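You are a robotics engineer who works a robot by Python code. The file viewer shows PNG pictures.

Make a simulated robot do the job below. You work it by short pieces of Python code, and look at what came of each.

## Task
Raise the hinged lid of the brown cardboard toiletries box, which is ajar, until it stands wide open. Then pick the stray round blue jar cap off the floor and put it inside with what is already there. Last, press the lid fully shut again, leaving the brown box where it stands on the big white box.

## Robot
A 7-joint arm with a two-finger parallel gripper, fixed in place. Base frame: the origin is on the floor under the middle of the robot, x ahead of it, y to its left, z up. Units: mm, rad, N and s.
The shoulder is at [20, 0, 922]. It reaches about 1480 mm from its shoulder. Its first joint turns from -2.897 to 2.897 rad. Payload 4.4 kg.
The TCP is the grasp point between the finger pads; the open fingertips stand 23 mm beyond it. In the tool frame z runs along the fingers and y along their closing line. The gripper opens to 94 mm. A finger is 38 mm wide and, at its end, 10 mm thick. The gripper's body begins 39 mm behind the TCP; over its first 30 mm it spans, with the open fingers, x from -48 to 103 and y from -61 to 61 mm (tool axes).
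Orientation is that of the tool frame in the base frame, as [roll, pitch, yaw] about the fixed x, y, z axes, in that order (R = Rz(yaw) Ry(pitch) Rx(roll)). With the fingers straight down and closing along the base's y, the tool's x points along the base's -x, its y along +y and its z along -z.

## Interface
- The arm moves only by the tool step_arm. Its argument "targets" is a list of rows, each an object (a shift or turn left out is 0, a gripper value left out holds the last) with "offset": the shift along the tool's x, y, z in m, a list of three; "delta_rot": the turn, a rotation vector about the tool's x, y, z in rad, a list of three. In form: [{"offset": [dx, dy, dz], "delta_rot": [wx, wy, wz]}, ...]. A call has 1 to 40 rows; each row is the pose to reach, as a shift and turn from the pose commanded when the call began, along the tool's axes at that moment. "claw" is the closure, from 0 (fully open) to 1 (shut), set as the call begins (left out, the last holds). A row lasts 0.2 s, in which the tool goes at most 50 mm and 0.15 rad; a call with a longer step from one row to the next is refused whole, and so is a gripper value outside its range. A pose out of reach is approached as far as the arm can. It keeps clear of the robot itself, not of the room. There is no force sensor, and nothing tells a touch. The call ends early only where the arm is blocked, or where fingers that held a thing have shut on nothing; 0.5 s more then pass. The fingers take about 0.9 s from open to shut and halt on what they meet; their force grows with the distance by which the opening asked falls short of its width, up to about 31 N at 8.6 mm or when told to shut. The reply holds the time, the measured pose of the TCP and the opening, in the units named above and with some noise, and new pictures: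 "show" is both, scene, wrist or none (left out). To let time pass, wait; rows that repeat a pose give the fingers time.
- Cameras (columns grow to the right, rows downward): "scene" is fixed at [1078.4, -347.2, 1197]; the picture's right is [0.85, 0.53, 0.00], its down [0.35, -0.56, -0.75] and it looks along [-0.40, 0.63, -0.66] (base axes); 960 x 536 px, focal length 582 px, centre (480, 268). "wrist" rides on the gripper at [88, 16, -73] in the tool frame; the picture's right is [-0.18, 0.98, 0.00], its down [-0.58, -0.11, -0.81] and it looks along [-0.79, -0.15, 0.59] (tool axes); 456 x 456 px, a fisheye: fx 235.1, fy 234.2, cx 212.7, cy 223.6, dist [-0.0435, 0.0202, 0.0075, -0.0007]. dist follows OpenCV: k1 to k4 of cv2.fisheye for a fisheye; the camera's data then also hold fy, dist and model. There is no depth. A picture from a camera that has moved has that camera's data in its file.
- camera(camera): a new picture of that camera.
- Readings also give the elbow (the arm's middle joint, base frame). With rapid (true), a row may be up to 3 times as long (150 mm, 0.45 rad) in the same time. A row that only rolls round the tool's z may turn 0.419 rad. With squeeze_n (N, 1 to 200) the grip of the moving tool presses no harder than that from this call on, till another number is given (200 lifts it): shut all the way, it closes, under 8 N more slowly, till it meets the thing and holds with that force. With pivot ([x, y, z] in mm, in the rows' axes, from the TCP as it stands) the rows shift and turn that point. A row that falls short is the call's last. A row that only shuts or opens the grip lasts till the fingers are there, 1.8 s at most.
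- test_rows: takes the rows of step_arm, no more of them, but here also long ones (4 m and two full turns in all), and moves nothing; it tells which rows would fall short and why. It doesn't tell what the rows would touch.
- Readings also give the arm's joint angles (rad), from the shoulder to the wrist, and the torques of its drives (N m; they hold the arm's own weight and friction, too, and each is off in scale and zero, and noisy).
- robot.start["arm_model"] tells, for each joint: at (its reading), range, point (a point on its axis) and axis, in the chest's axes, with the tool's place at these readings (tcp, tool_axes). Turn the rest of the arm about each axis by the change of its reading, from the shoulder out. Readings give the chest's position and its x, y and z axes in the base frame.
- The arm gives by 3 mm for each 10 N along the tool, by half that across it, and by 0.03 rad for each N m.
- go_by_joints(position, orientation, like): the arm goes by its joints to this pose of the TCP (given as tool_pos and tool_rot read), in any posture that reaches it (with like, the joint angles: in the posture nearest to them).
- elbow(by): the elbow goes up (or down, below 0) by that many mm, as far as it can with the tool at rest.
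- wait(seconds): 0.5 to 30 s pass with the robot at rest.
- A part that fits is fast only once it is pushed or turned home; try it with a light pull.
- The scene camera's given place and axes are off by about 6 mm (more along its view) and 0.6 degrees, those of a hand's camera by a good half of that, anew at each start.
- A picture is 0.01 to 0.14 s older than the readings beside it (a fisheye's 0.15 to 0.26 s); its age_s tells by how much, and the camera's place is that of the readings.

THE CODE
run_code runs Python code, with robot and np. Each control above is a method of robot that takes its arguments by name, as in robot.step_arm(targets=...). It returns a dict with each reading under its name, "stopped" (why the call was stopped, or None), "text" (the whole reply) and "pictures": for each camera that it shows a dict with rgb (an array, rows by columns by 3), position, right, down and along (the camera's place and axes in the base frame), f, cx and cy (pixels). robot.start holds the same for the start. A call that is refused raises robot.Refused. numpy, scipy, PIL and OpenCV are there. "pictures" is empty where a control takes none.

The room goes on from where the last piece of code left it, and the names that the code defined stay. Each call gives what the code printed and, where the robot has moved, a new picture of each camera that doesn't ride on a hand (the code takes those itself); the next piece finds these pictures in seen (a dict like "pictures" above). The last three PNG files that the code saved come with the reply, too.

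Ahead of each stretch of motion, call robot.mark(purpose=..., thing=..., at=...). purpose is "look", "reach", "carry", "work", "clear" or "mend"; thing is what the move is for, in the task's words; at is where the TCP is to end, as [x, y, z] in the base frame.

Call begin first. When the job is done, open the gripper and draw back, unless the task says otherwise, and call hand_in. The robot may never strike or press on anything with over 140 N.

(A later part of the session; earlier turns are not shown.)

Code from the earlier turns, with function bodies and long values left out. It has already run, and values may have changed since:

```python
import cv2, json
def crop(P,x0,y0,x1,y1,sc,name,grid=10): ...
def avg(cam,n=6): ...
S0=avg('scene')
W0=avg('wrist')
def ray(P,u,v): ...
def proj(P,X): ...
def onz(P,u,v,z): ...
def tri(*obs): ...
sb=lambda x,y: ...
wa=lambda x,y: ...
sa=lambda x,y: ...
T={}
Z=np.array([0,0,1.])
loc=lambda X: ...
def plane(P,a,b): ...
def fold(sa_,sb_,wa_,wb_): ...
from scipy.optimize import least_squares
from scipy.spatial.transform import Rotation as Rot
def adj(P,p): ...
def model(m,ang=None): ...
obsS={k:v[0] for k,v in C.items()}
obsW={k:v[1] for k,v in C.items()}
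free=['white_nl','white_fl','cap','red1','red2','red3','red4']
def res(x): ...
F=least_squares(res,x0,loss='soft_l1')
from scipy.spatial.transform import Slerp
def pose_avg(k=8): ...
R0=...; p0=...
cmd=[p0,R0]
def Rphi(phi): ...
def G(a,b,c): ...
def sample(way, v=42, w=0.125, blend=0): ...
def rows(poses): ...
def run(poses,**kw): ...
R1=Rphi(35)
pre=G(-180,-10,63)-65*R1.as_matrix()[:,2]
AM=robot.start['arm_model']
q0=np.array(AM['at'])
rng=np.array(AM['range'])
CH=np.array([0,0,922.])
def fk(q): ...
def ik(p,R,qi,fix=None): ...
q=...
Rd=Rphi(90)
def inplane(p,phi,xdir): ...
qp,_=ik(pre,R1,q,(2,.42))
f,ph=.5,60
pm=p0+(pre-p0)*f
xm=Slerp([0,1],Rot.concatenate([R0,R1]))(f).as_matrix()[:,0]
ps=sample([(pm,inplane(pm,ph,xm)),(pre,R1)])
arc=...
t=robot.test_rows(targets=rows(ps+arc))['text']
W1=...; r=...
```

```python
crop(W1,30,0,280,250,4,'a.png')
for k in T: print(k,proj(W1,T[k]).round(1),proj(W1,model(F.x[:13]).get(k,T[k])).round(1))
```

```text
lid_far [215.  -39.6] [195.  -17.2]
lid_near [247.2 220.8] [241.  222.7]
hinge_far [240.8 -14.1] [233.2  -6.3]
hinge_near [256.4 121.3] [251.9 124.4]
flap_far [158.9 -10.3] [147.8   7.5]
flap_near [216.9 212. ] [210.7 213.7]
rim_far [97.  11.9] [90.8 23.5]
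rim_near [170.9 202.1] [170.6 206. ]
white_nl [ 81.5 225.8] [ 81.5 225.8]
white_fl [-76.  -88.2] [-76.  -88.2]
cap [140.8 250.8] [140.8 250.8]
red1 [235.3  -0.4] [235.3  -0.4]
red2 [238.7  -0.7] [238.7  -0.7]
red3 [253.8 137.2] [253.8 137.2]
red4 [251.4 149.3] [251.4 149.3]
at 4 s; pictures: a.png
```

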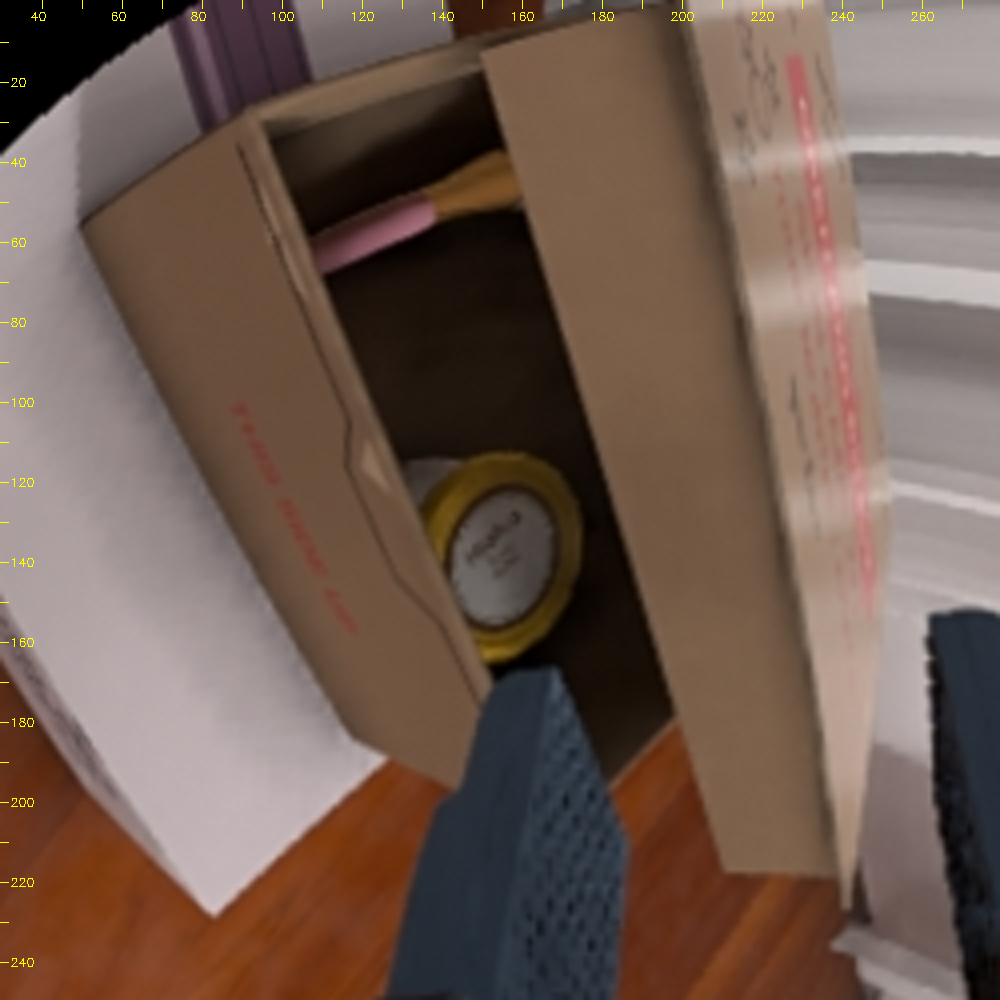

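```python
w1=lambda x,y:(30+x/4-.5,y/4-.5)
obsW1=dict(lid_near=w1(848,912),flap_near=w1(726,871),flap_far=w1(482,52),rim_far=w1(249,107),botf_far=w1(81,227),botf_near=w1(352,738),hinge_near=w1(892,515),white_nl=w1(214,917),red1=w1(787,56),red2=w1(802,56))
def adjw(P,p):
    B=np.array([P['right'],P['down'],P['along']]).T
    return adj(P,np.r_[B@p[:3],B@p[3:]])
obsW.pop('botb_far',None)
pose1=(np.array(r['tool_pos']),Rot.from_euler('xyz',r['tool_rot']))
def res(x):
    m=x[:13];S=adj(S0,x[13:19]);W=adjw(W0,x[19:25]);Wb=adjw(W1,x[19:25]);M=model(m)
    for i,k in enumerate(free):M[k]=x[25+3*i:28+3*i]
    r=[(proj(S,M[k])-obsS[k])/.5 for k in obsS]+[(proj(W,M[k])-obsW[k])/.7 for k in obsW]+[(proj(Wb,M[k])-obsW1[k])/1. for k in obsW1]
    r+=[x[13:16]/5,x[16:19]/.008,x[19:22]/3,x[22:25]/.005,[(M['white_nl'][2]-M['white_fl'][2])/1,(m[12]+2)/1]]
    r+=[(proj(S,M['white_nl']*[1,1,0])-sa(106,905))/1.]
    tx=x[-1]
    for P,(p,R),y,o in ((W,(p0,R0),-47,(129,175.5)),(W,(p0,R0),47,(305,149)),(Wb,pose1,-23.6,(168.3,166.5)),(Wb,pose1,23.6,(262,153))):
        r.append((proj(P,p+R.apply([tx,y,23]))-o)/2)
    return np.concatenate(r)
F2=least_squares(res,np.r_[F.x,10],loss='soft_l1');print(F2.x[:13],F2.x[13:25],F2.x[25:-1].reshape(-1,3),F2.x[-1],F2.fun.round(1))
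Sc=adj(S0,F2.x[13:19])
for y in (-28,28):print([proj(Sc,pose1[0]+pose1[1].apply([x,y,23])) for x in (-10,10)])
M=model(F2.x[:13])
for k in M: print(k,M[k],loc(M[k]),cmd[1].inv().apply(M[k]-cmd[0]))
```

```text
[628.107 680.335 274.157   0.68  210.433 195.867   0.436  32.115   0.177
 196.143 194.618 118.463  -2.109] [ 0.174  0.488 -4.512 -0.011 -0.005 -0.003 -3.647 -0.929  0.031  0.
 -0.005 -0.002] [[484.505 414.072 157.157]
 [261.133 740.845 157.143]
 [740.747 217.109  13.361]
 [495.545 682.61  322.199]
 [516.111 698.941 310.159]
 [621.437 569.661 310.242]
 [599.036 554.147 321.181]] 18.2734789602376 [-0.1  1.  -1.3 -0.6 -0.2  0.4  0.2  0.4  0.6 -0.1  0.5 -0.4  0.7 -1.7
 -0.   0.8 -0.1  0.2 -0.3 -0.   0.1 -0.   0.2 -0.5 -0.2  0.5 -0.4  0.1
 -0.   0.   0.3  0.2 -0.3 -0.4  0.8  0.3 -0.1 -0.1 -0.5  1.2 -0.3 -0.
  0.1  0.1 -0.6 -1.6 -0.3 -2.3 -0.7  1.9  0.  -0.4  0.3  0.3 -0.3 -0.2
 -0.1  0.3 -0.3  0.8  0.5  0.4  0.   0.   0.5 -0.2  0.3 -0.4  0.6  0.2
 -0.5  0.1  0.   0.8 -1.  -0.3  0.4 -0.5  0.4 -0.6  0.4  0.2 -0.4  0.1
  0.1 -0.9  0.   0.1 -0.9 -1.3 -0.6 -0.4 -1.2 -0.3  0.   0.  -0.9 -0.5
  0.  -0.1  0.2 -0.7  0.1 -0.  -0.5  0.9  1.3 -0.8 -0.2 -0.5]
[array([450.047, 225.33 ]), array([449.22 , 220.153])]
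[array([463.346, 208.262]), array([462.356, 203.166])]
hinge_far [561.939 762.142 274.157] [  2.4  92.6 274.2] [102.601  39.973 259.632]
lid_far [423.902 650.493 356.886] [-175.2   94.4  356.9] [104.449   5.914  66.758]
flap_far [422.01  639.772 325.84 ] [-183.5   87.4  325.8] [ 97.39  -24.271  77.777]
rim_far [410.622 639.752 272.049] [-192.2   94.6  272. ] [104.627 -73.377 101.429]
botf_far [410.622 639.752 155.695] [-192.2   94.6  155.7] [ 104.627 -168.688  168.167]
botb_far [561.939 762.142 155.695] [  2.4  92.6 155.7] [102.601 -57.066 327.58 ]
hinge_near [694.275 598.528 274.157] [   0.2 -117.8  274.2] [-107.821   38.716  257.838]
lid_near [556.238 486.879 356.886] [-177.4 -116.   356.9] [-105.973    4.658   64.964]
flap_near [545.359 487.27  325.84 ] [-185.5 -108.7  325.8] [-98.742 -25.442  76.105]
rim_near [542.958 476.138 272.049] [-194.4 -115.8  272. ] [-105.795  -74.633   99.634]
botf_near [542.958 476.138 155.695] [-194.4 -115.8  155.7] [-105.795 -169.945  166.372]
botb_near [694.275 598.528 155.695] [   0.2 -117.8  155.7] [-107.821  -58.323  325.785]
at 4 s; pictures: none, as the robot has not moved
```

```python
mm=F2.x[:13].copy();wcal=F2.x[19:25].copy();scal=F2.x[13:19].copy()
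H=mm[:3].copy();n=np.array([np.cos(mm[3]),np.sin(mm[3]),0]);u=np.cross(Z,n)
def rt(a):
    a=np.radians(a);return -np.cos(a)*n+np.sin(a)*Z,np.sin(a)*n+np.cos(a)*Z
def flap(a): r_,t_=rt(a);return H+190.2*r_-31.6*t_
def edge(a): return H+196*rt(a)[0]
def Rfork(p,phi,k=1):
    R=Rphi(phi);z=R.as_matrix()[:,2];e=np.array([p[0]-20,p[1],0]);s=np.cross(Z,e)
    psi=np.arctan(-(z@s)/(u@s));return R*Rot.from_rotvec([0,k*psi,0])
g=40
def push(a,phi,d,gap=0,k=1):
    R=Rfork(flap(a),phi,k);return flap(a)-3*u-R.apply([0,-g/2+gap,23-d]),R
ins=push(25,35,22,5,0)
mid=(ins[0]-ins[1].apply([0,0,48]),ins[1])
A=[25,28,33,41,50,59,68,76,83,88,90]
ps=[(cmd[0]*.6+mid[0]*.4,mid[1]),mid,((mid[0]+ins[0])/2,mid[1])]+[push(a,35+23*(a-25)/78,22+3*(a-25)/78,5 if a==25 else 0,min(1,(a-25)/50)) for a in A]
t=robot.test_rows(targets=rows(ps))['text'];print(t)
if 'every row' in t:
    robot.mark(purpose='work',thing='lid of the brown cardboard box',at=push(102,58,25)[0].tolist())
    r=run(ps,claw=1-g/94.3)
    S2=adj(avg('scene'),scal);W2=adjw(avg('wrist'),wcal)
    crop(W2,0,0,456,456,2,'a.png',20);crop(S2,440,80,620,325,4,'b.png')
    for a in (85,90,95):
        M=model(mm,np.radians(a));print(a,{k:proj(S2,M[k]).round(1) for k in ('lid_near','lid_far','hinge_near','rim_near')})
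```

```text
every row is in reach
t: 7.3
tool_pos: [618.7, 670.6, 476.0]
tool_rot: [2.512, -0.08, 2.309]
opening: 40.2
joint angles: [-0.841, 0.457, 1.155, 1.089, -0.024, -0.194, 1.724]
joint torques: [-0.17, -83.53, -31.07, -6.6, -0.2, -2.23, -0.22]
elbow: [342.9, 363.6, 1162.3]
joints allow a turn about the tool's z of: [1.222, -6.283]
chest position: [0.7, -0.6, 921.5]
chest axes: [[1.0, 0.0, 0.0], [0.0, 1.0, 0.0], [0.0, 0.0, 1.0]]
stopped None err [0.082 1.609 1.144] [-0.002  0.    -0.   ]
85 {'lid_near': array([553.9, 202.3]), 'lid_far': array([534.7, 150.7]), 'hinge_near': array([554.1, 269.8]), 'rim_near': array([471.5, 277.7])}
90 {'lid_near': array([561.9, 201.4]), 'lid_far': array([541.7, 149.9]), 'hinge_near': array([554.1, 269.8]), 'rim_near': array([471.5, 277.7])}
95 {'lid_near': array([569.8, 201.1]), 'lid_far': array([548.8, 149.7]), 'hinge_near': array([554.1, 269.8]), 'rim_near': array([471.5, 277.7])}
at 7 s; pictures: scene, a.png, b.png
```

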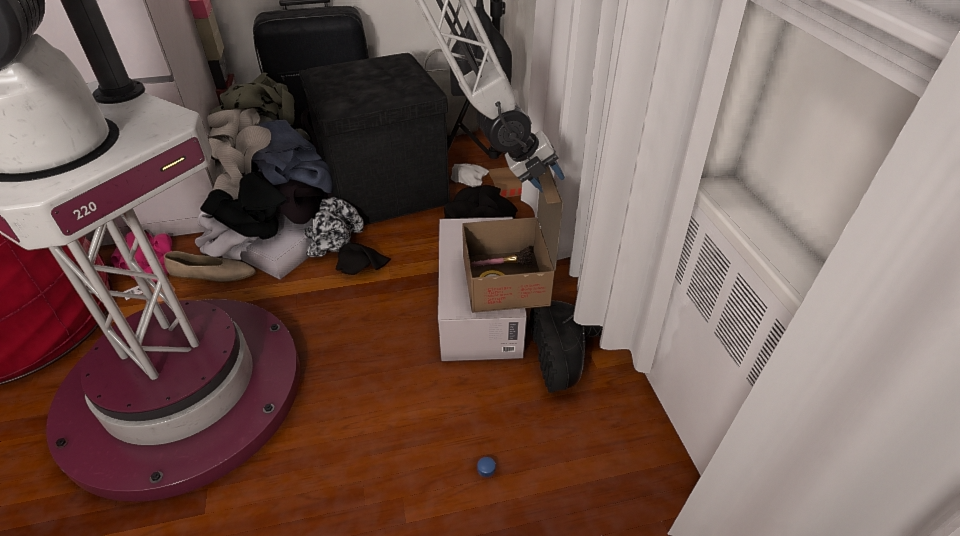

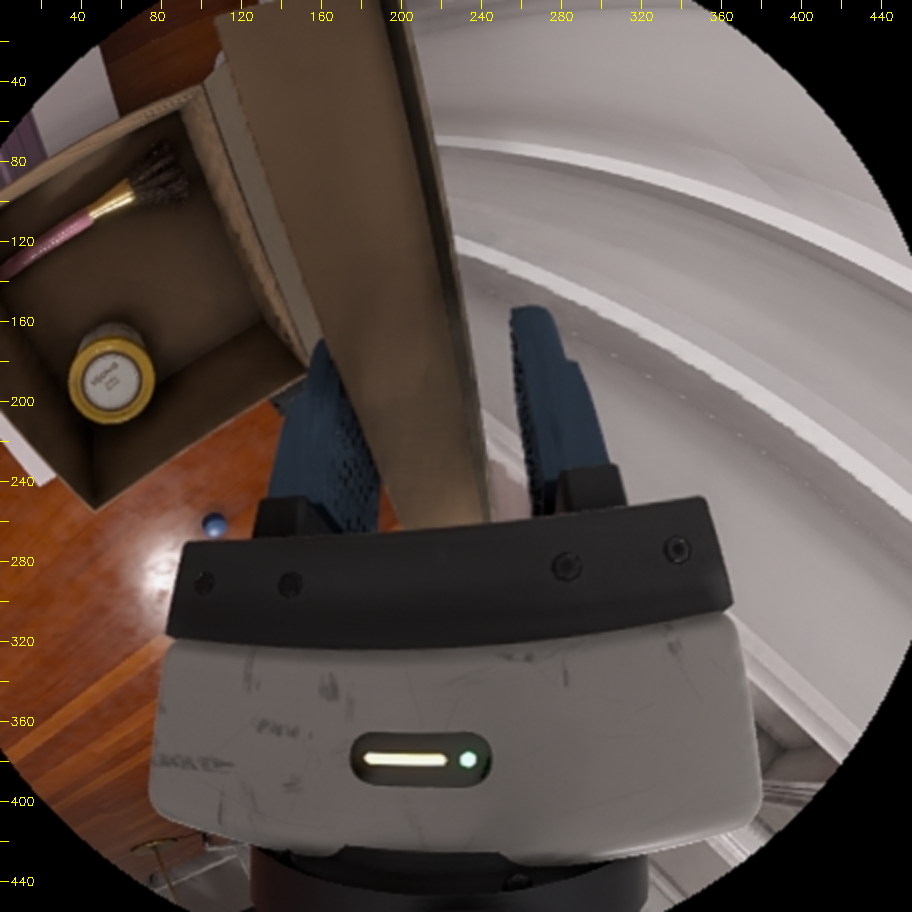

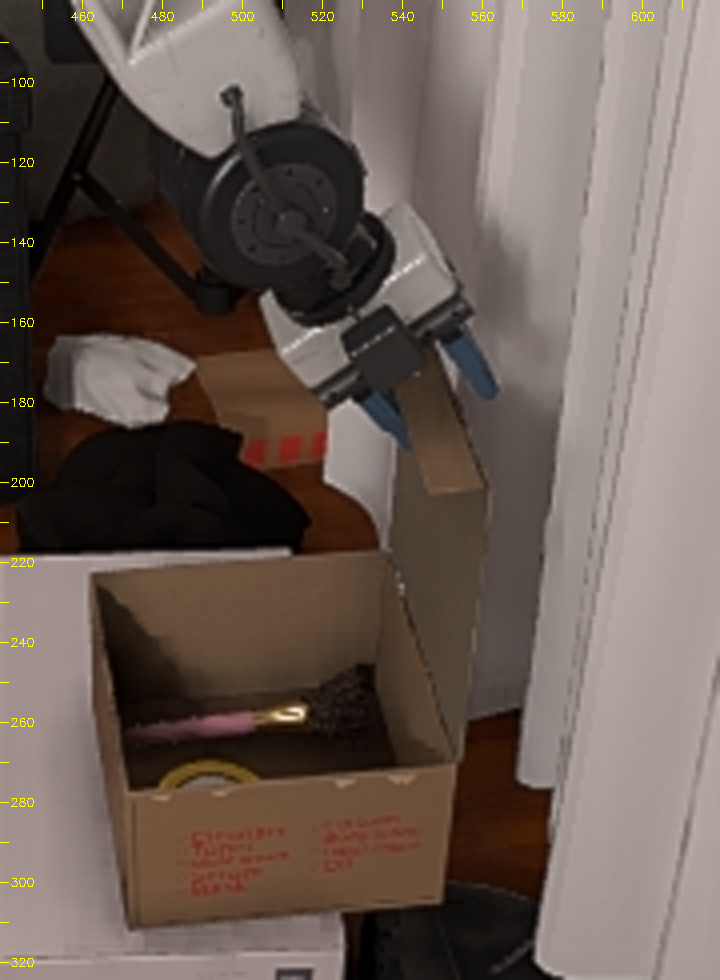

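```python
Sc=adj(S0,scal);W0c=adjw(W0,wcal);W1c=adjw(W1,wcal)
def fold2(*L,z=470):
    pl=[plane(*l) for l in L];A=np.array([N[:2] for o,N in pl]);b=np.array([N@o-N[2]*z for o,N in pl])
    x=np.linalg.lstsq(A,b,rcond=None)[0];return loc(np.r_[x,z]),(A@x-b).round(1)
print(fold2((Sc,(548,259),(572,0)),(W0c,(258,106),(298,252))))
print(fold2((Sc,(569,276),(600,0)),(W0c,(250,131),(272,255)),(W1c,(243,33),(370,48)),(W2,(218,67),(400,109))))
print(fold2((Sc,(577,285),(616,0)),(W0c,(236,146),(246,258)),(W1c,(247,65),(440,122)),(W2,(227,117),(400,204))))
print(fold2((Sc,(574,318),(627,0)),(W0c,(209,160),(209,263)),(W1c,(253,120),(440,180)),(W2,(241,204),(400,333))))
p,R=push(102,58,25)
for k,v in dict(tip=[18,30,23],tip2=[-18,30,23],body=[30,61,-39],body2=[-30,61,-39],cam=[103,40,-50]).items():print(k,loc(p+R.apply(v)))
print('jar',loc(tri((W2,55.5,190),(W1c,155,138.5))[0]),'cap',tri((W2,107,262),(Sc,485.7,464.5),(W0c,117,158)))
print('brush',loc(tri((W2,44.5,106.5),(W1c,137.5,51.5),(Sc,503,258.5))[0]))
```

```text
(array([ 42.6, 115. , 470. ]), array([ 0., -0.]))
(array([ 80.7,  40. , 470. ]), array([ 0.1, -0.7, -2.1,  2.7]))
(array([ 86.5, -28.2, 470. ]), array([ 1.2, -3.3, -4.6,  8. ]))
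(array([  63.6, -123.3,  470. ]), array([ 1.2, -5.6, -0.2,  6.5]))
tip [ 63.4  17.1 473.4]
tip2 [ 65.  -18.8 470.8]
body [ 56.4  23.7 543.1]
body2 [ 59.1 -36.  538.8]
cam [ 29.5  95.5 546.6]
jar [-137.7  -52.6  209.9] cap (array([740. , 219.5,   9. ]), [np.float64(4.1), np.float64(0.3), np.float64(4.1)])
brush [-93.4  60.7 176.1]
at 7 s; pictures: none, as the robot has not moved
```

```python
ps=[push(a,35+23*(a-25)/78,25) for a in (93,97,100.5,102)]
r=run(ps)
p,R=cmd
out=p+R.apply([0,-6,-60])
robot.mark(purpose='clear',thing='lid of the brown cardboard box',at=out.tolist())
r=run([(p+R.apply([0,-3,-10]),R),(p+R.apply([0,-5,-38]),R),(out,R)])
S3=adj(avg('scene'),scal);W3=adjw(avg('wrist'),wcal)
crop(W3,0,0,456,456,2,'a.png',20);crop(S3,440,80,620,325,4,'b.png')
Wg=dict(W2);Wg['rgb']=255*(W2['rgb']/255)**.55;crop(Wg,0,30,180,270,4,'c.png')
for a in (95,100,102,105):
    M=model(mm,np.radians(a));print(a,{k:proj(S3,M[k]).round(1) for k in ('lid_near','lid_far','hinge_near','rim_near')})
```

```text
t: 8.6
tool_pos: [648.2, 695.5, 476.4]
tool_rot: [2.575, -0.074, 2.297]
opening: 40.2
joint angles: [-0.836, 0.517, 1.101, 1.028, -0.056, -0.073, 1.759]
joint torques: [-0.31, -88.67, -31.99, -7.34, -0.17, -2.16, -0.28]
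elbow: [356.8, 371.0, 1153.3]
joints allow a turn about the tool's z of: [4.014, -6.283]
chest position: [0.7, -0.6, 921.5]
chest axes: [[1.0, 0.0, 0.0], [0.0, 1.0, 0.0], [0.0, 0.0, 1.0]]
stopped None err [-2.372  0.632  0.628] [-0.001  0.001  0.001]
t: 9.7
tool_pos: [624.0, 669.9, 523.9]
tool_rot: [2.575, -0.074, 2.297]
opening: 40.2
joint angles: [-0.836, 0.398, 1.127, 1.129, -0.047, -0.084, 1.751]
joint torques: [-0.32, -82.33, -32.82, -7.5, -0.28, -1.93, -0.16]
elbow: [335.6, 348.2, 1203.0]
joints allow a turn about the tool's z of: [4.014, -6.283]
chest position: [0.7, -0.6, 921.5]
chest axes: [[1.0, 0.0, 0.0], [0.0, 1.0, 0.0], [0.0, 0.0, 1.0]]
stopped None err [-1.034  2.309  0.802] [-0.001  0.001  0.001]
95 {'lid_near': array([569.8, 201.1]), 'lid_far': array([548.8, 149.7]), 'hinge_near': array([554.1, 269.8]), 'rim_near': array([471.5, 277.7])}
100 {'lid_near': array([577.5, 201.3]), 'lid_far': array([555.7, 150. ]), 'hinge_near': array([554.1, 269.8]), 'rim_near': array([471.5, 277.7])}
102 {'lid_near': array([580.5, 201.6]), 'lid_far': array([558.4, 150.3]), 'hinge_near': array([554.1, 269.8]), 'rim_near': array([471.5, 277.7])}
105 {'lid_near': array([584.9, 202.2]), 'lid_far': array([562.3, 150.9]), 'hinge_near': array([554.1, 269.8]), 'rim_near': array([471.5, 277.7])}
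at 10 s; pictures: scene, a.png, b.png, c.png
```

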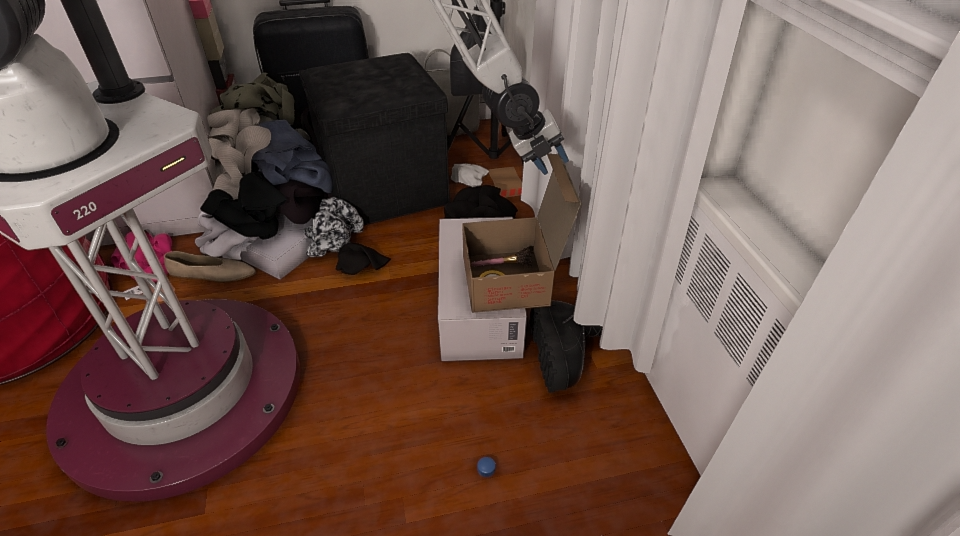

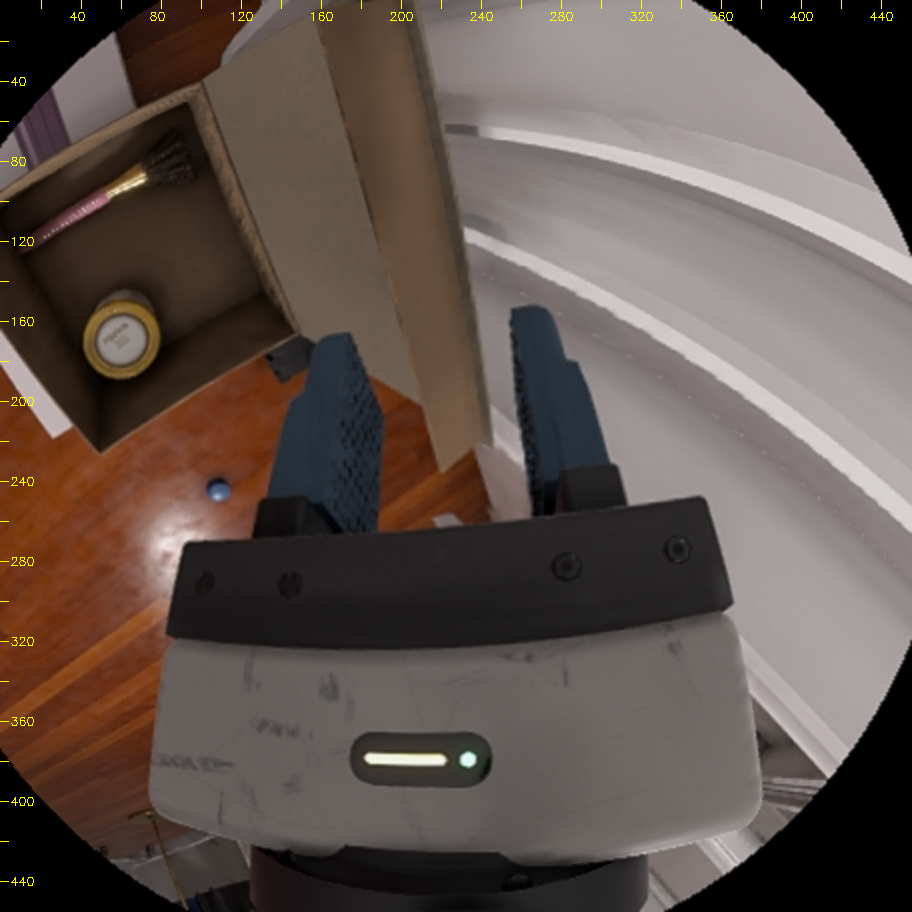

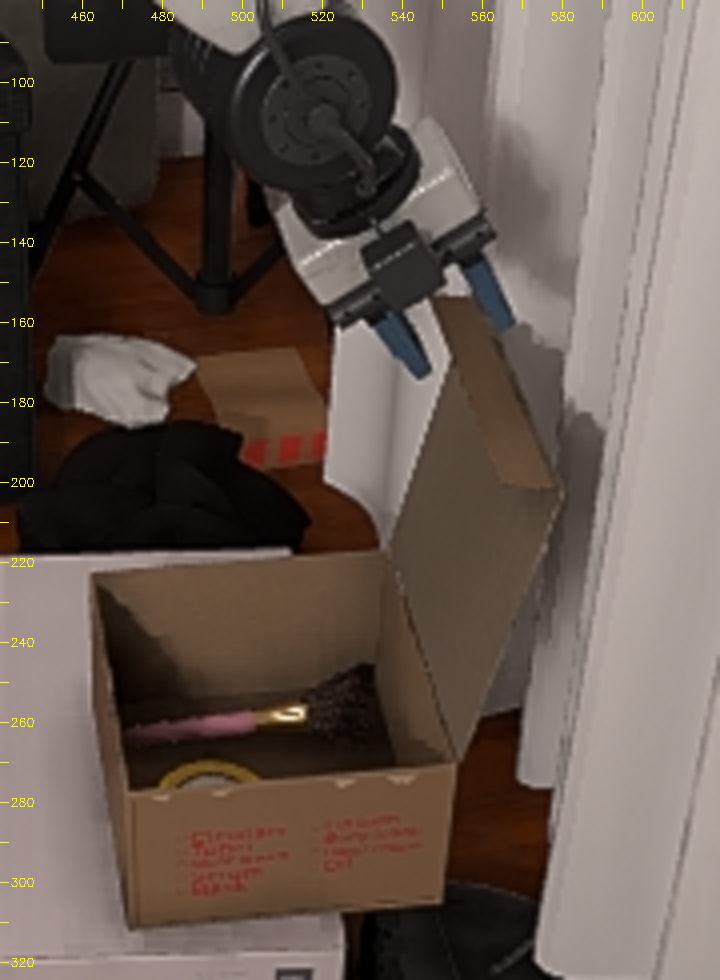

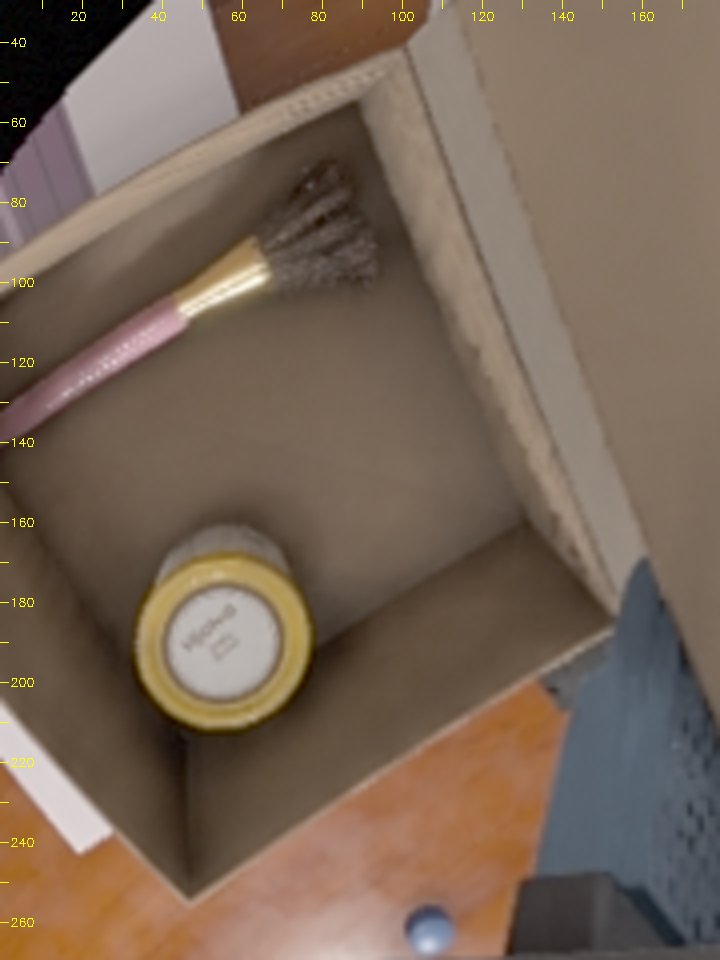

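```python
for z in (155,160,165): print(z,loc(onz(W2,130.5,159.7,z)),loc(onz(W2,89,54.5,z)),loc(onz(Sc,500,251.5,z)))
print('rim',[loc(onz(W2,*p,272)) for p in ((46.7,255),(101,41))],[loc(onz(W3,*p,272)) for p in ((49.5,226),(101,40.5),(150,167))])
print('jar',[loc(onz(W2,*p,210)) for p in ((78,189),(33,191),(56,167),(55,212))])
def Rdown(az):
    x=np.array([np.cos(np.radians(az)),np.sin(np.radians(az)),0]);return Rot.from_matrix(np.array([x,np.cross(-Z,x),-Z]).T)
def flatten(ps):
    o=[]
    for p,R in ps:
        e=np.array([p[0]-20,p[1],0]);e/=np.linalg.norm(e);m=R.as_matrix()
        o.append((p,inplane(p,np.degrees(np.arctan2(-m[2,2],m[:,2]@e)),m[:,0])))
    return o
cap=np.array([740.5,218,14.]);Rc=Rdown(180);above=cap*[1,1,0]+[0,0,85]
sl=Slerp([0,1],Rot.concatenate([cmd[1],Rc]))
ps=flatten(sample([(G(-110,-90,215),sl(.2)),(cap*[1,1,0]+[-5,25,200],Rc),(above,Rc)],v=47,blend=1.5))
for p,R in ps: print(loc(p),end=' ')
t=robot.test_rows(targets=rows(ps))['text'];print(t)
if 'every row' in t:
    robot.mark(purpose='reach',thing='round blue jar cap',at=[740.5,218,26])
    r=run(ps,claw=0.3)
    S4=adj(avg('scene'),scal);W4raw=avg('wrist');W4=adjw(W4raw,wcal)
    crop(W4,0,0,456,456,2,'a.png',20);crop(S4,420,380,560,500,6,'b.png')
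```

```text
155 [  -6.3 -101.4  155. ] [ -3.4 104.1 155. ] [-92.5 113.3 155. ]
160 [ -6.8 -99.1 160. ] [ -4.  103.8 160. ] [-93.5 107.6 160. ]
165 [ -7.4 -96.8 165. ] [ -4.6 103.5 165. ] [-94.4 101.8 165. ]
rim [array([-193.7,  -99.9,  272. ]), array([ -0.6, 106.6, 272. ])] [array([-194.4, -101.3,  272. ]), array([ -1.7, 105.2, 272. ]), array([  -2.4, -104.6,  272. ])]
jar [array([-106.7,  -72. ,  210. ]), array([-168. ,  -31.1,  210. ]), array([-117.2,  -21.3,  210. ]), array([-159.8,  -82.4,  210. ])]
[-20.7 -16.4 519.6] [-44.7 -36.2 511.4] [-76.4 -64.9 497.9] [-100.9  -95.1  479.1] [-117.9 -126.7  454.9] [-127.9 -159.8  425.6] [-136.5 -193.1  395.3] [-145.  -226.4  364.9] [-153.6 -259.8  334.6] [-162.1 -293.1  304.2] [-170.7 -326.5  273.9] [-179.2 -359.5  243.3] [-186.9 -387.2  209.7] [-193.4 -407.8  171.8] [-198.8 -421.4  129.8] [-202.  -427.5   98.4] [-203.4 -430.1   85. ] every row is in reach
t: 13.6
tool_pos: [739.7, 218.4, 83.3]
tool_rot: [3.141, 0.0, -3.137]
opening: 66.1
joint angles: [-0.297, 1.045, 1.197, 0.609, 0.003, 0.29, 0.288]
joint torques: [-0.44, -89.54, -22.08, -2.8, -0.25, -1.09, -0.26]
elbow: [521.6, 154.8, 841.9]
joints allow a turn about the tool's z of: [2.618, -3.316]
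chest position: [0.7, -0.6, 921.5]
chest axes: [[1.0, -0.0001, 0.0], [0.0001, 1.0, 0.0], [0.0, 0.0, 1.0]]
stopped None err [-0.8  0.4 -1.7] [-0.001  0.    -0.005]
at 14 s; pictures: scene, a.png, b.png
```

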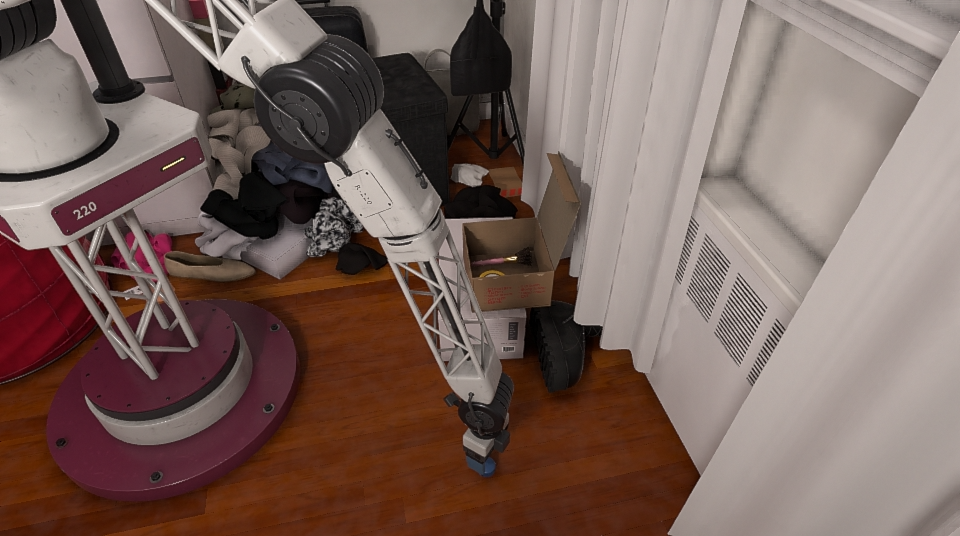

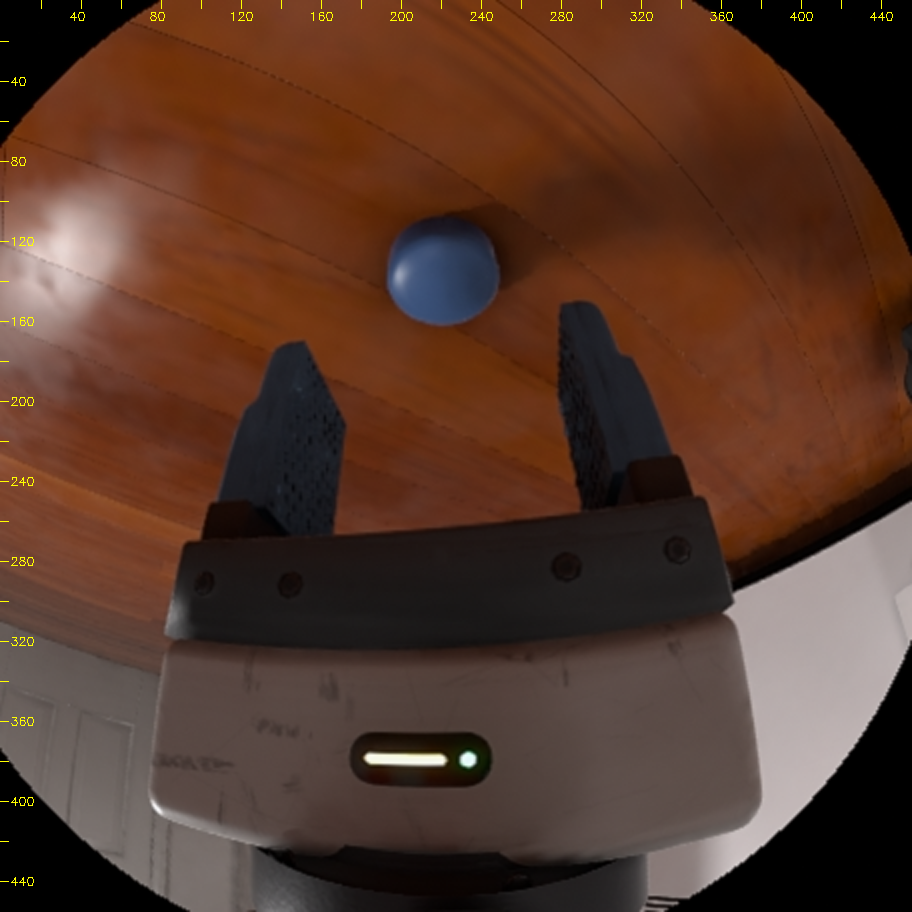

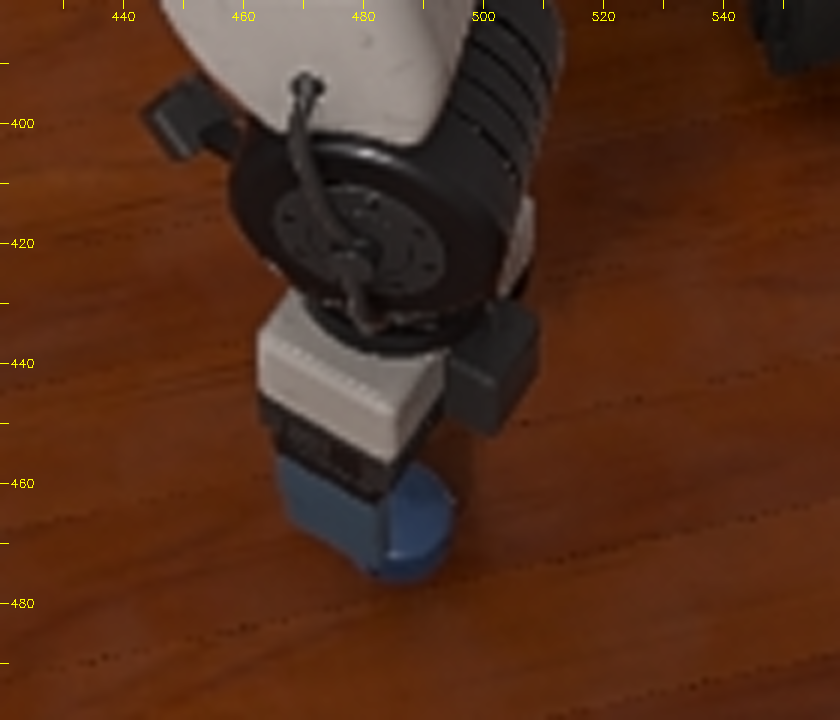

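```python
im=W4['rgb'];mask=((im[...,2]>im[...,0]*0.95)).astype(np.uint8);mask[:100]=0;mask[170:]=0;mask[:,:185]=0;mask[:,260:]=0
c=max(cv2.findContours(mask,cv2.RETR_EXTERNAL,cv2.CHAIN_APPROX_NONE)[0],key=len)[:,0].astype(float)
th=np.linspace(0,2*np.pi,48,endpoint=False);D=np.c_[np.cos(th),np.sin(th)]
def sil(x): return np.array([proj(W4,[x[0]+x[2]*a,x[1]+x[2]*b,z]) for a,b in D for z in (0,x[3])])
f=least_squares(lambda x:(sil(x)@D.T).max(0)-(c@D.T).max(0)-.2,[740,218,20,15]);print(f.x,np.abs(f.fun).max())
print(tri((W4,221.5,139),(Sc,485.7,464.5)))
crop(W4,180,95,265,175,8,'a.png')
```

```text
[741.777 221.399  19.837  11.67 ] 0.7112792188950181
(array([740.7, 220.4,  10. ]), [np.float64(1.7), np.float64(1.7)])
at 14 s; pictures: a.png
```

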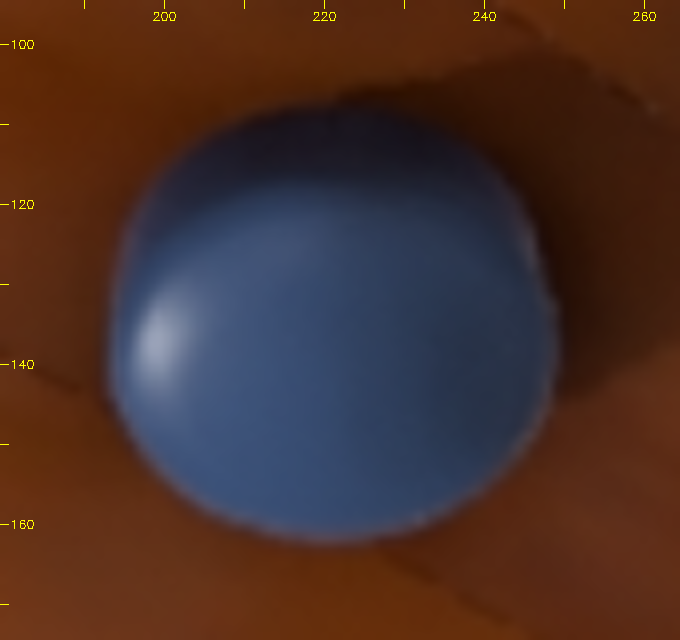

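```python
gp=np.array([742,220.7,26.8])
robot.mark(purpose='reach',thing='round blue jar cap',at=gp.tolist())
r=run(sample([(gp,Rc)],v=25))
r=run([(gp,Rc)],claw=1.0,squeeze_n=16)
W5=adjw(avg('wrist',3),wcal);crop(W5,0,0,456,456,2,'a.png',20)
```

```text
t: 14.9
tool_pos: [741.7, 221.4, 25.5]
tool_rot: [3.141, 0.002, -3.137]
opening: 66.1
joint angles: [-0.298, 1.182, 1.131, 0.538, 0.003, 0.29, 0.291]
joint torques: [-0.46, -88.35, -21.03, -2.94, -0.2, -1.11, -0.24]
elbow: [527.3, 156.1, 784.4]
joints allow a turn about the tool's z of: [2.618, -3.316]
chest position: [0.7, -0.6, 921.5]
chest axes: [[1.0, 0.0, 0.0], [0.0, 1.0, 0.0], [0.0, 0.0, 1.0]]
stopped None err [-0.3  0.7 -1.3] [-0.001 -0.002 -0.005]
t: 16.7
tool_pos: [741.4, 221.3, 25.0]
tool_rot: [3.141, 0.002, -3.137]
opening: 38.4
joint angles: [-0.298, 1.182, 1.131, 0.538, 0.003, 0.29, 0.291]
joint torques: [-0.04, -88.7, -20.7, -2.72, -0.25, -1.02, -0.26]
elbow: [527.3, 156.1, 784.4]
joints allow a turn about the tool's z of: [2.618, -3.316]
chest position: [0.7, -0.6, 921.5]
chest axes: [[1.0, 0.0, 0.0], [0.0, 1.0, 0.0], [0.0, 0.0, 1.0]]
stopped None err [-0.6  0.6 -1.8] [-0.001 -0.002 -0.005]
at 17 s; pictures: scene, a.png
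```

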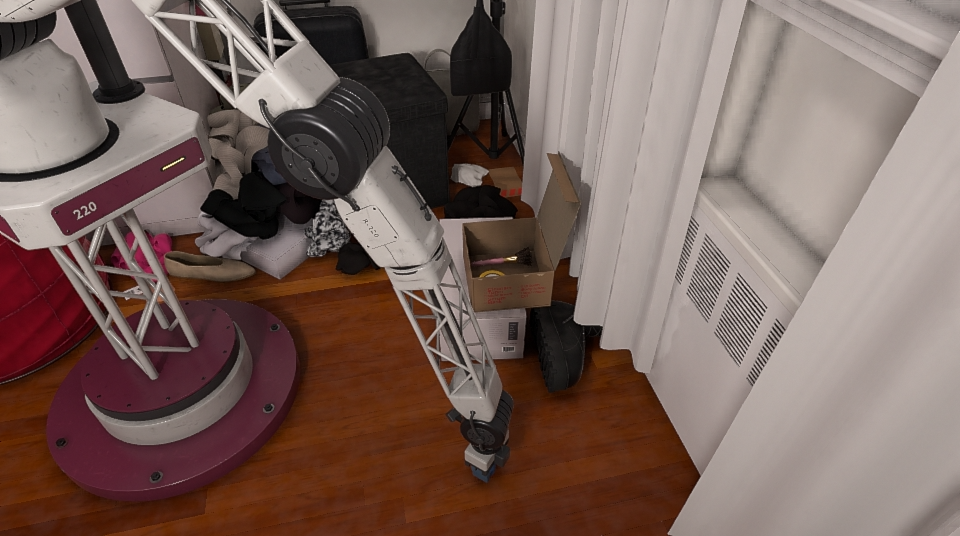

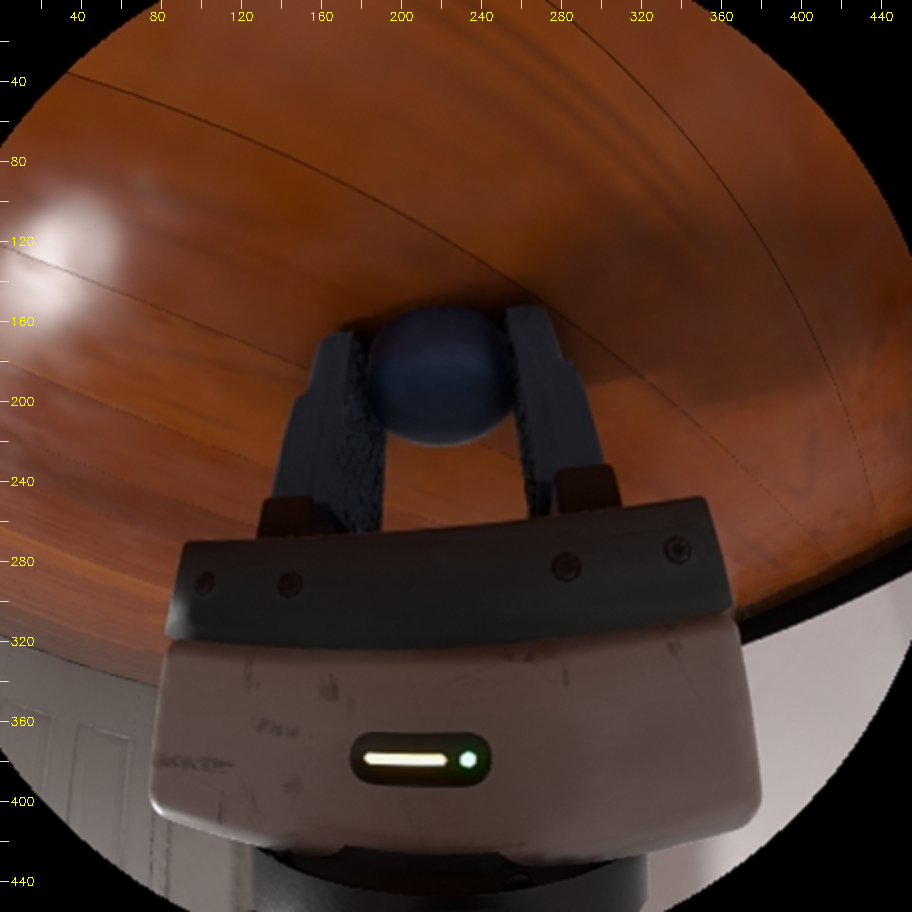

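```python
Rb=Rdown(np.degrees(mm[3])+180)
Gz=lambda a,b,z:G(a,b,z-H[2])
place=Gz(-68,-10,187.5)
robot.mark(purpose='carry',thing='round blue jar cap',at=place.tolist())
sl=Slerp([0,1],Rot.concatenate([Rc,Rb]))
ps=sample([(gp+[0,0,90],Rc),(Gz(-125,-215,350),sl(.75)),(Gz(-72,-25,350),Rb),(Gz(-68,-10,315),Rb)],v=45,blend=1.2)
for p,R in ps: print(loc(p),end=' ')
t=robot.test_rows(targets=rows(ps+[(place,Rb)]))['text'];print(t)
if 'every row' in t:
    r=run(ps)
    S6=adj(avg('scene'),scal);W6=adjw(avg('wrist'),wcal)
    crop(W6,0,0,456,456,2,'a.png',20);crop(S6,440,120,620,325,4,'b.png')
```

```text
[-200.5 -429.    39.8] [-200.5 -429.    70.2] [-197.3 -420.1  109.7] [-190.8 -401.5  145.2] [-181.1 -374.   176.7] [-171.  -345.5  207.8] [-161.  -316.9  238.9] [-150.9 -288.4  270. ] [-140.8 -259.9  301.1] [-130.6 -229.7  328.5] [-119.7 -194.9  344.8] [-108.4 -155.3  350. ] [ -96.7 -113.5  350. ] [-85.1 -72.1 349.4] [-75.  -35.5 341.1] [-69.4 -15.1 326.9] [-68. -10. 315.] every row is in reach
t: 20.6
tool_pos: [579.0, 632.0, 313.6]
tool_rot: [-3.14, -0.001, -2.465]
opening: 38.4
joint angles: [-0.845, 0.696, 1.199, 0.782, -0.003, 0.466, 0.171]
joint torques: [-0.03, -91.0, -29.36, -6.56, -0.18, -1.08, -0.25]
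elbow: [366.7, 390.7, 1029.2]
joints allow a turn about the tool's z of: [2.793, -3.142]
chest position: [0.7, -0.6, 921.5]
chest axes: [[1.0, 0.0002, 0.0], [-0.0002, 1.0, 0.0], [0.0, 0.0, 1.0]]
stopped None err [-2.525  2.204 -1.4  ] [0.002 0.001 0.004]
at 21 s; pictures: scene, a.png, b.png
```

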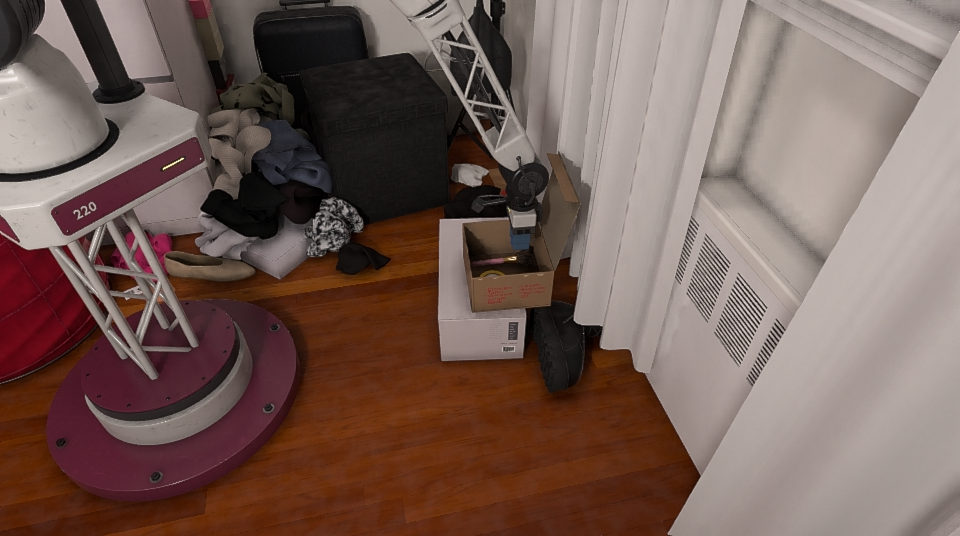

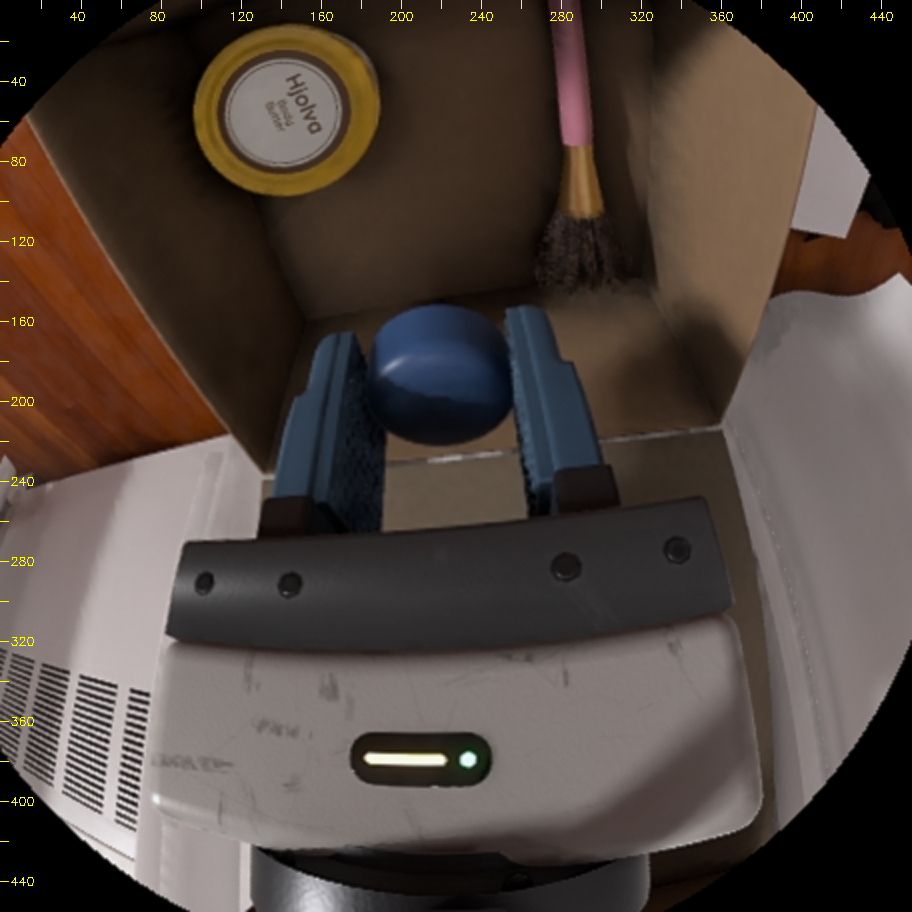

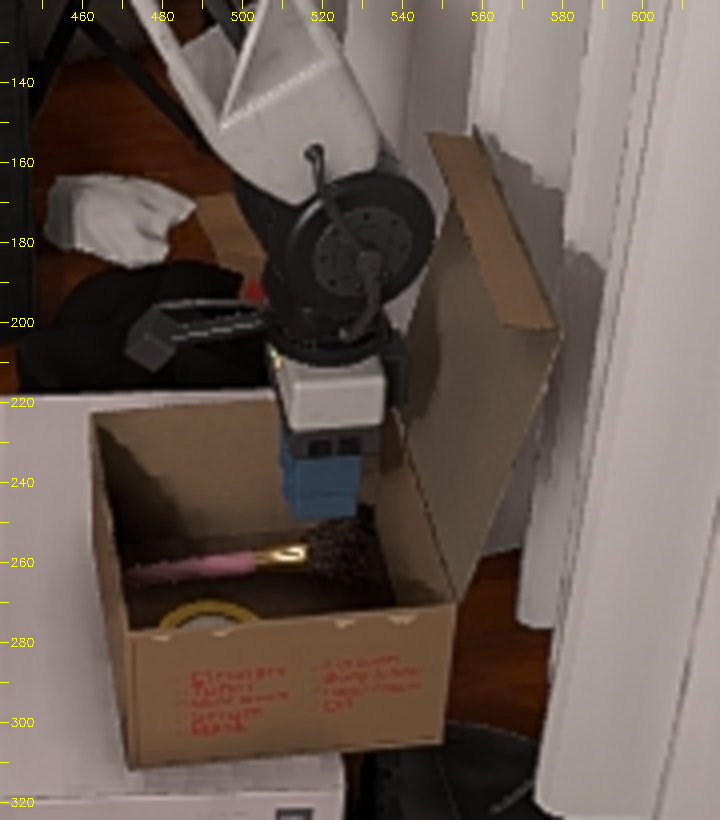

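```python
def onu(P,x,y,b):
    o,d=ray(P,x,y);return loc(o+d*(b-(o-H)@u)/(d@u))
for b in (-8,6,22): print('cam',onu(S6,470.5,207,b),'back',onu(S6,541.5,212,b-20))
print('floor',loc(tri((W6,151,160),(W2,130.5,159.7))[0]),loc(tri((W6,326,139),(W2,89,54.5))[0]),onu(W6,151,160,-102),onu(W6,326,139,103))
print('rim',loc(onz(W6,131,236,272)),loc(onz(W6,360,212,272)))
print('jar',loc(tri((W6,141.5,56),(W2,55.5,190),(W1c,155,138.5))[0]),'brush',loc(onz(W6,266,128,178)))
```

```text
cam [-184.4   -8.   402. ] back [-22.2 -28.  387.3]
cam [-182.9    6.   391.7] back [-18.6 -14.  376.6]
cam [-181.3   22.   379.9] back [-14.4   2.  364.3]
floor [ -7.6 -97.2 167.1] [ -6.7 105.4 169.5] [  -2.2 -102.   159.7] [-15.  103.  179.2]
rim [  -2.5 -100.4  272. ] [ -1.8 107.  272. ]
jar [-137.   -52.   210.1] brush [-33.   35.9 178. ]
at 21 s; pictures: none, as the robot has not moved
```

```python
def br(P,g=.5): Q=dict(P);Q['rgb']=np.clip(255*(P['rgb']/140)**g,0,255);return Q
crop(br(W6,.7),80,0,380,240,3,'a.png');crop(br(W3,.7),0,30,160,240,5,'b.png');crop(br(S3,.7),455,215,560,285,9,'c.png')
```

```text
at 21 s; pictures: a.png, b.png, c.png
```

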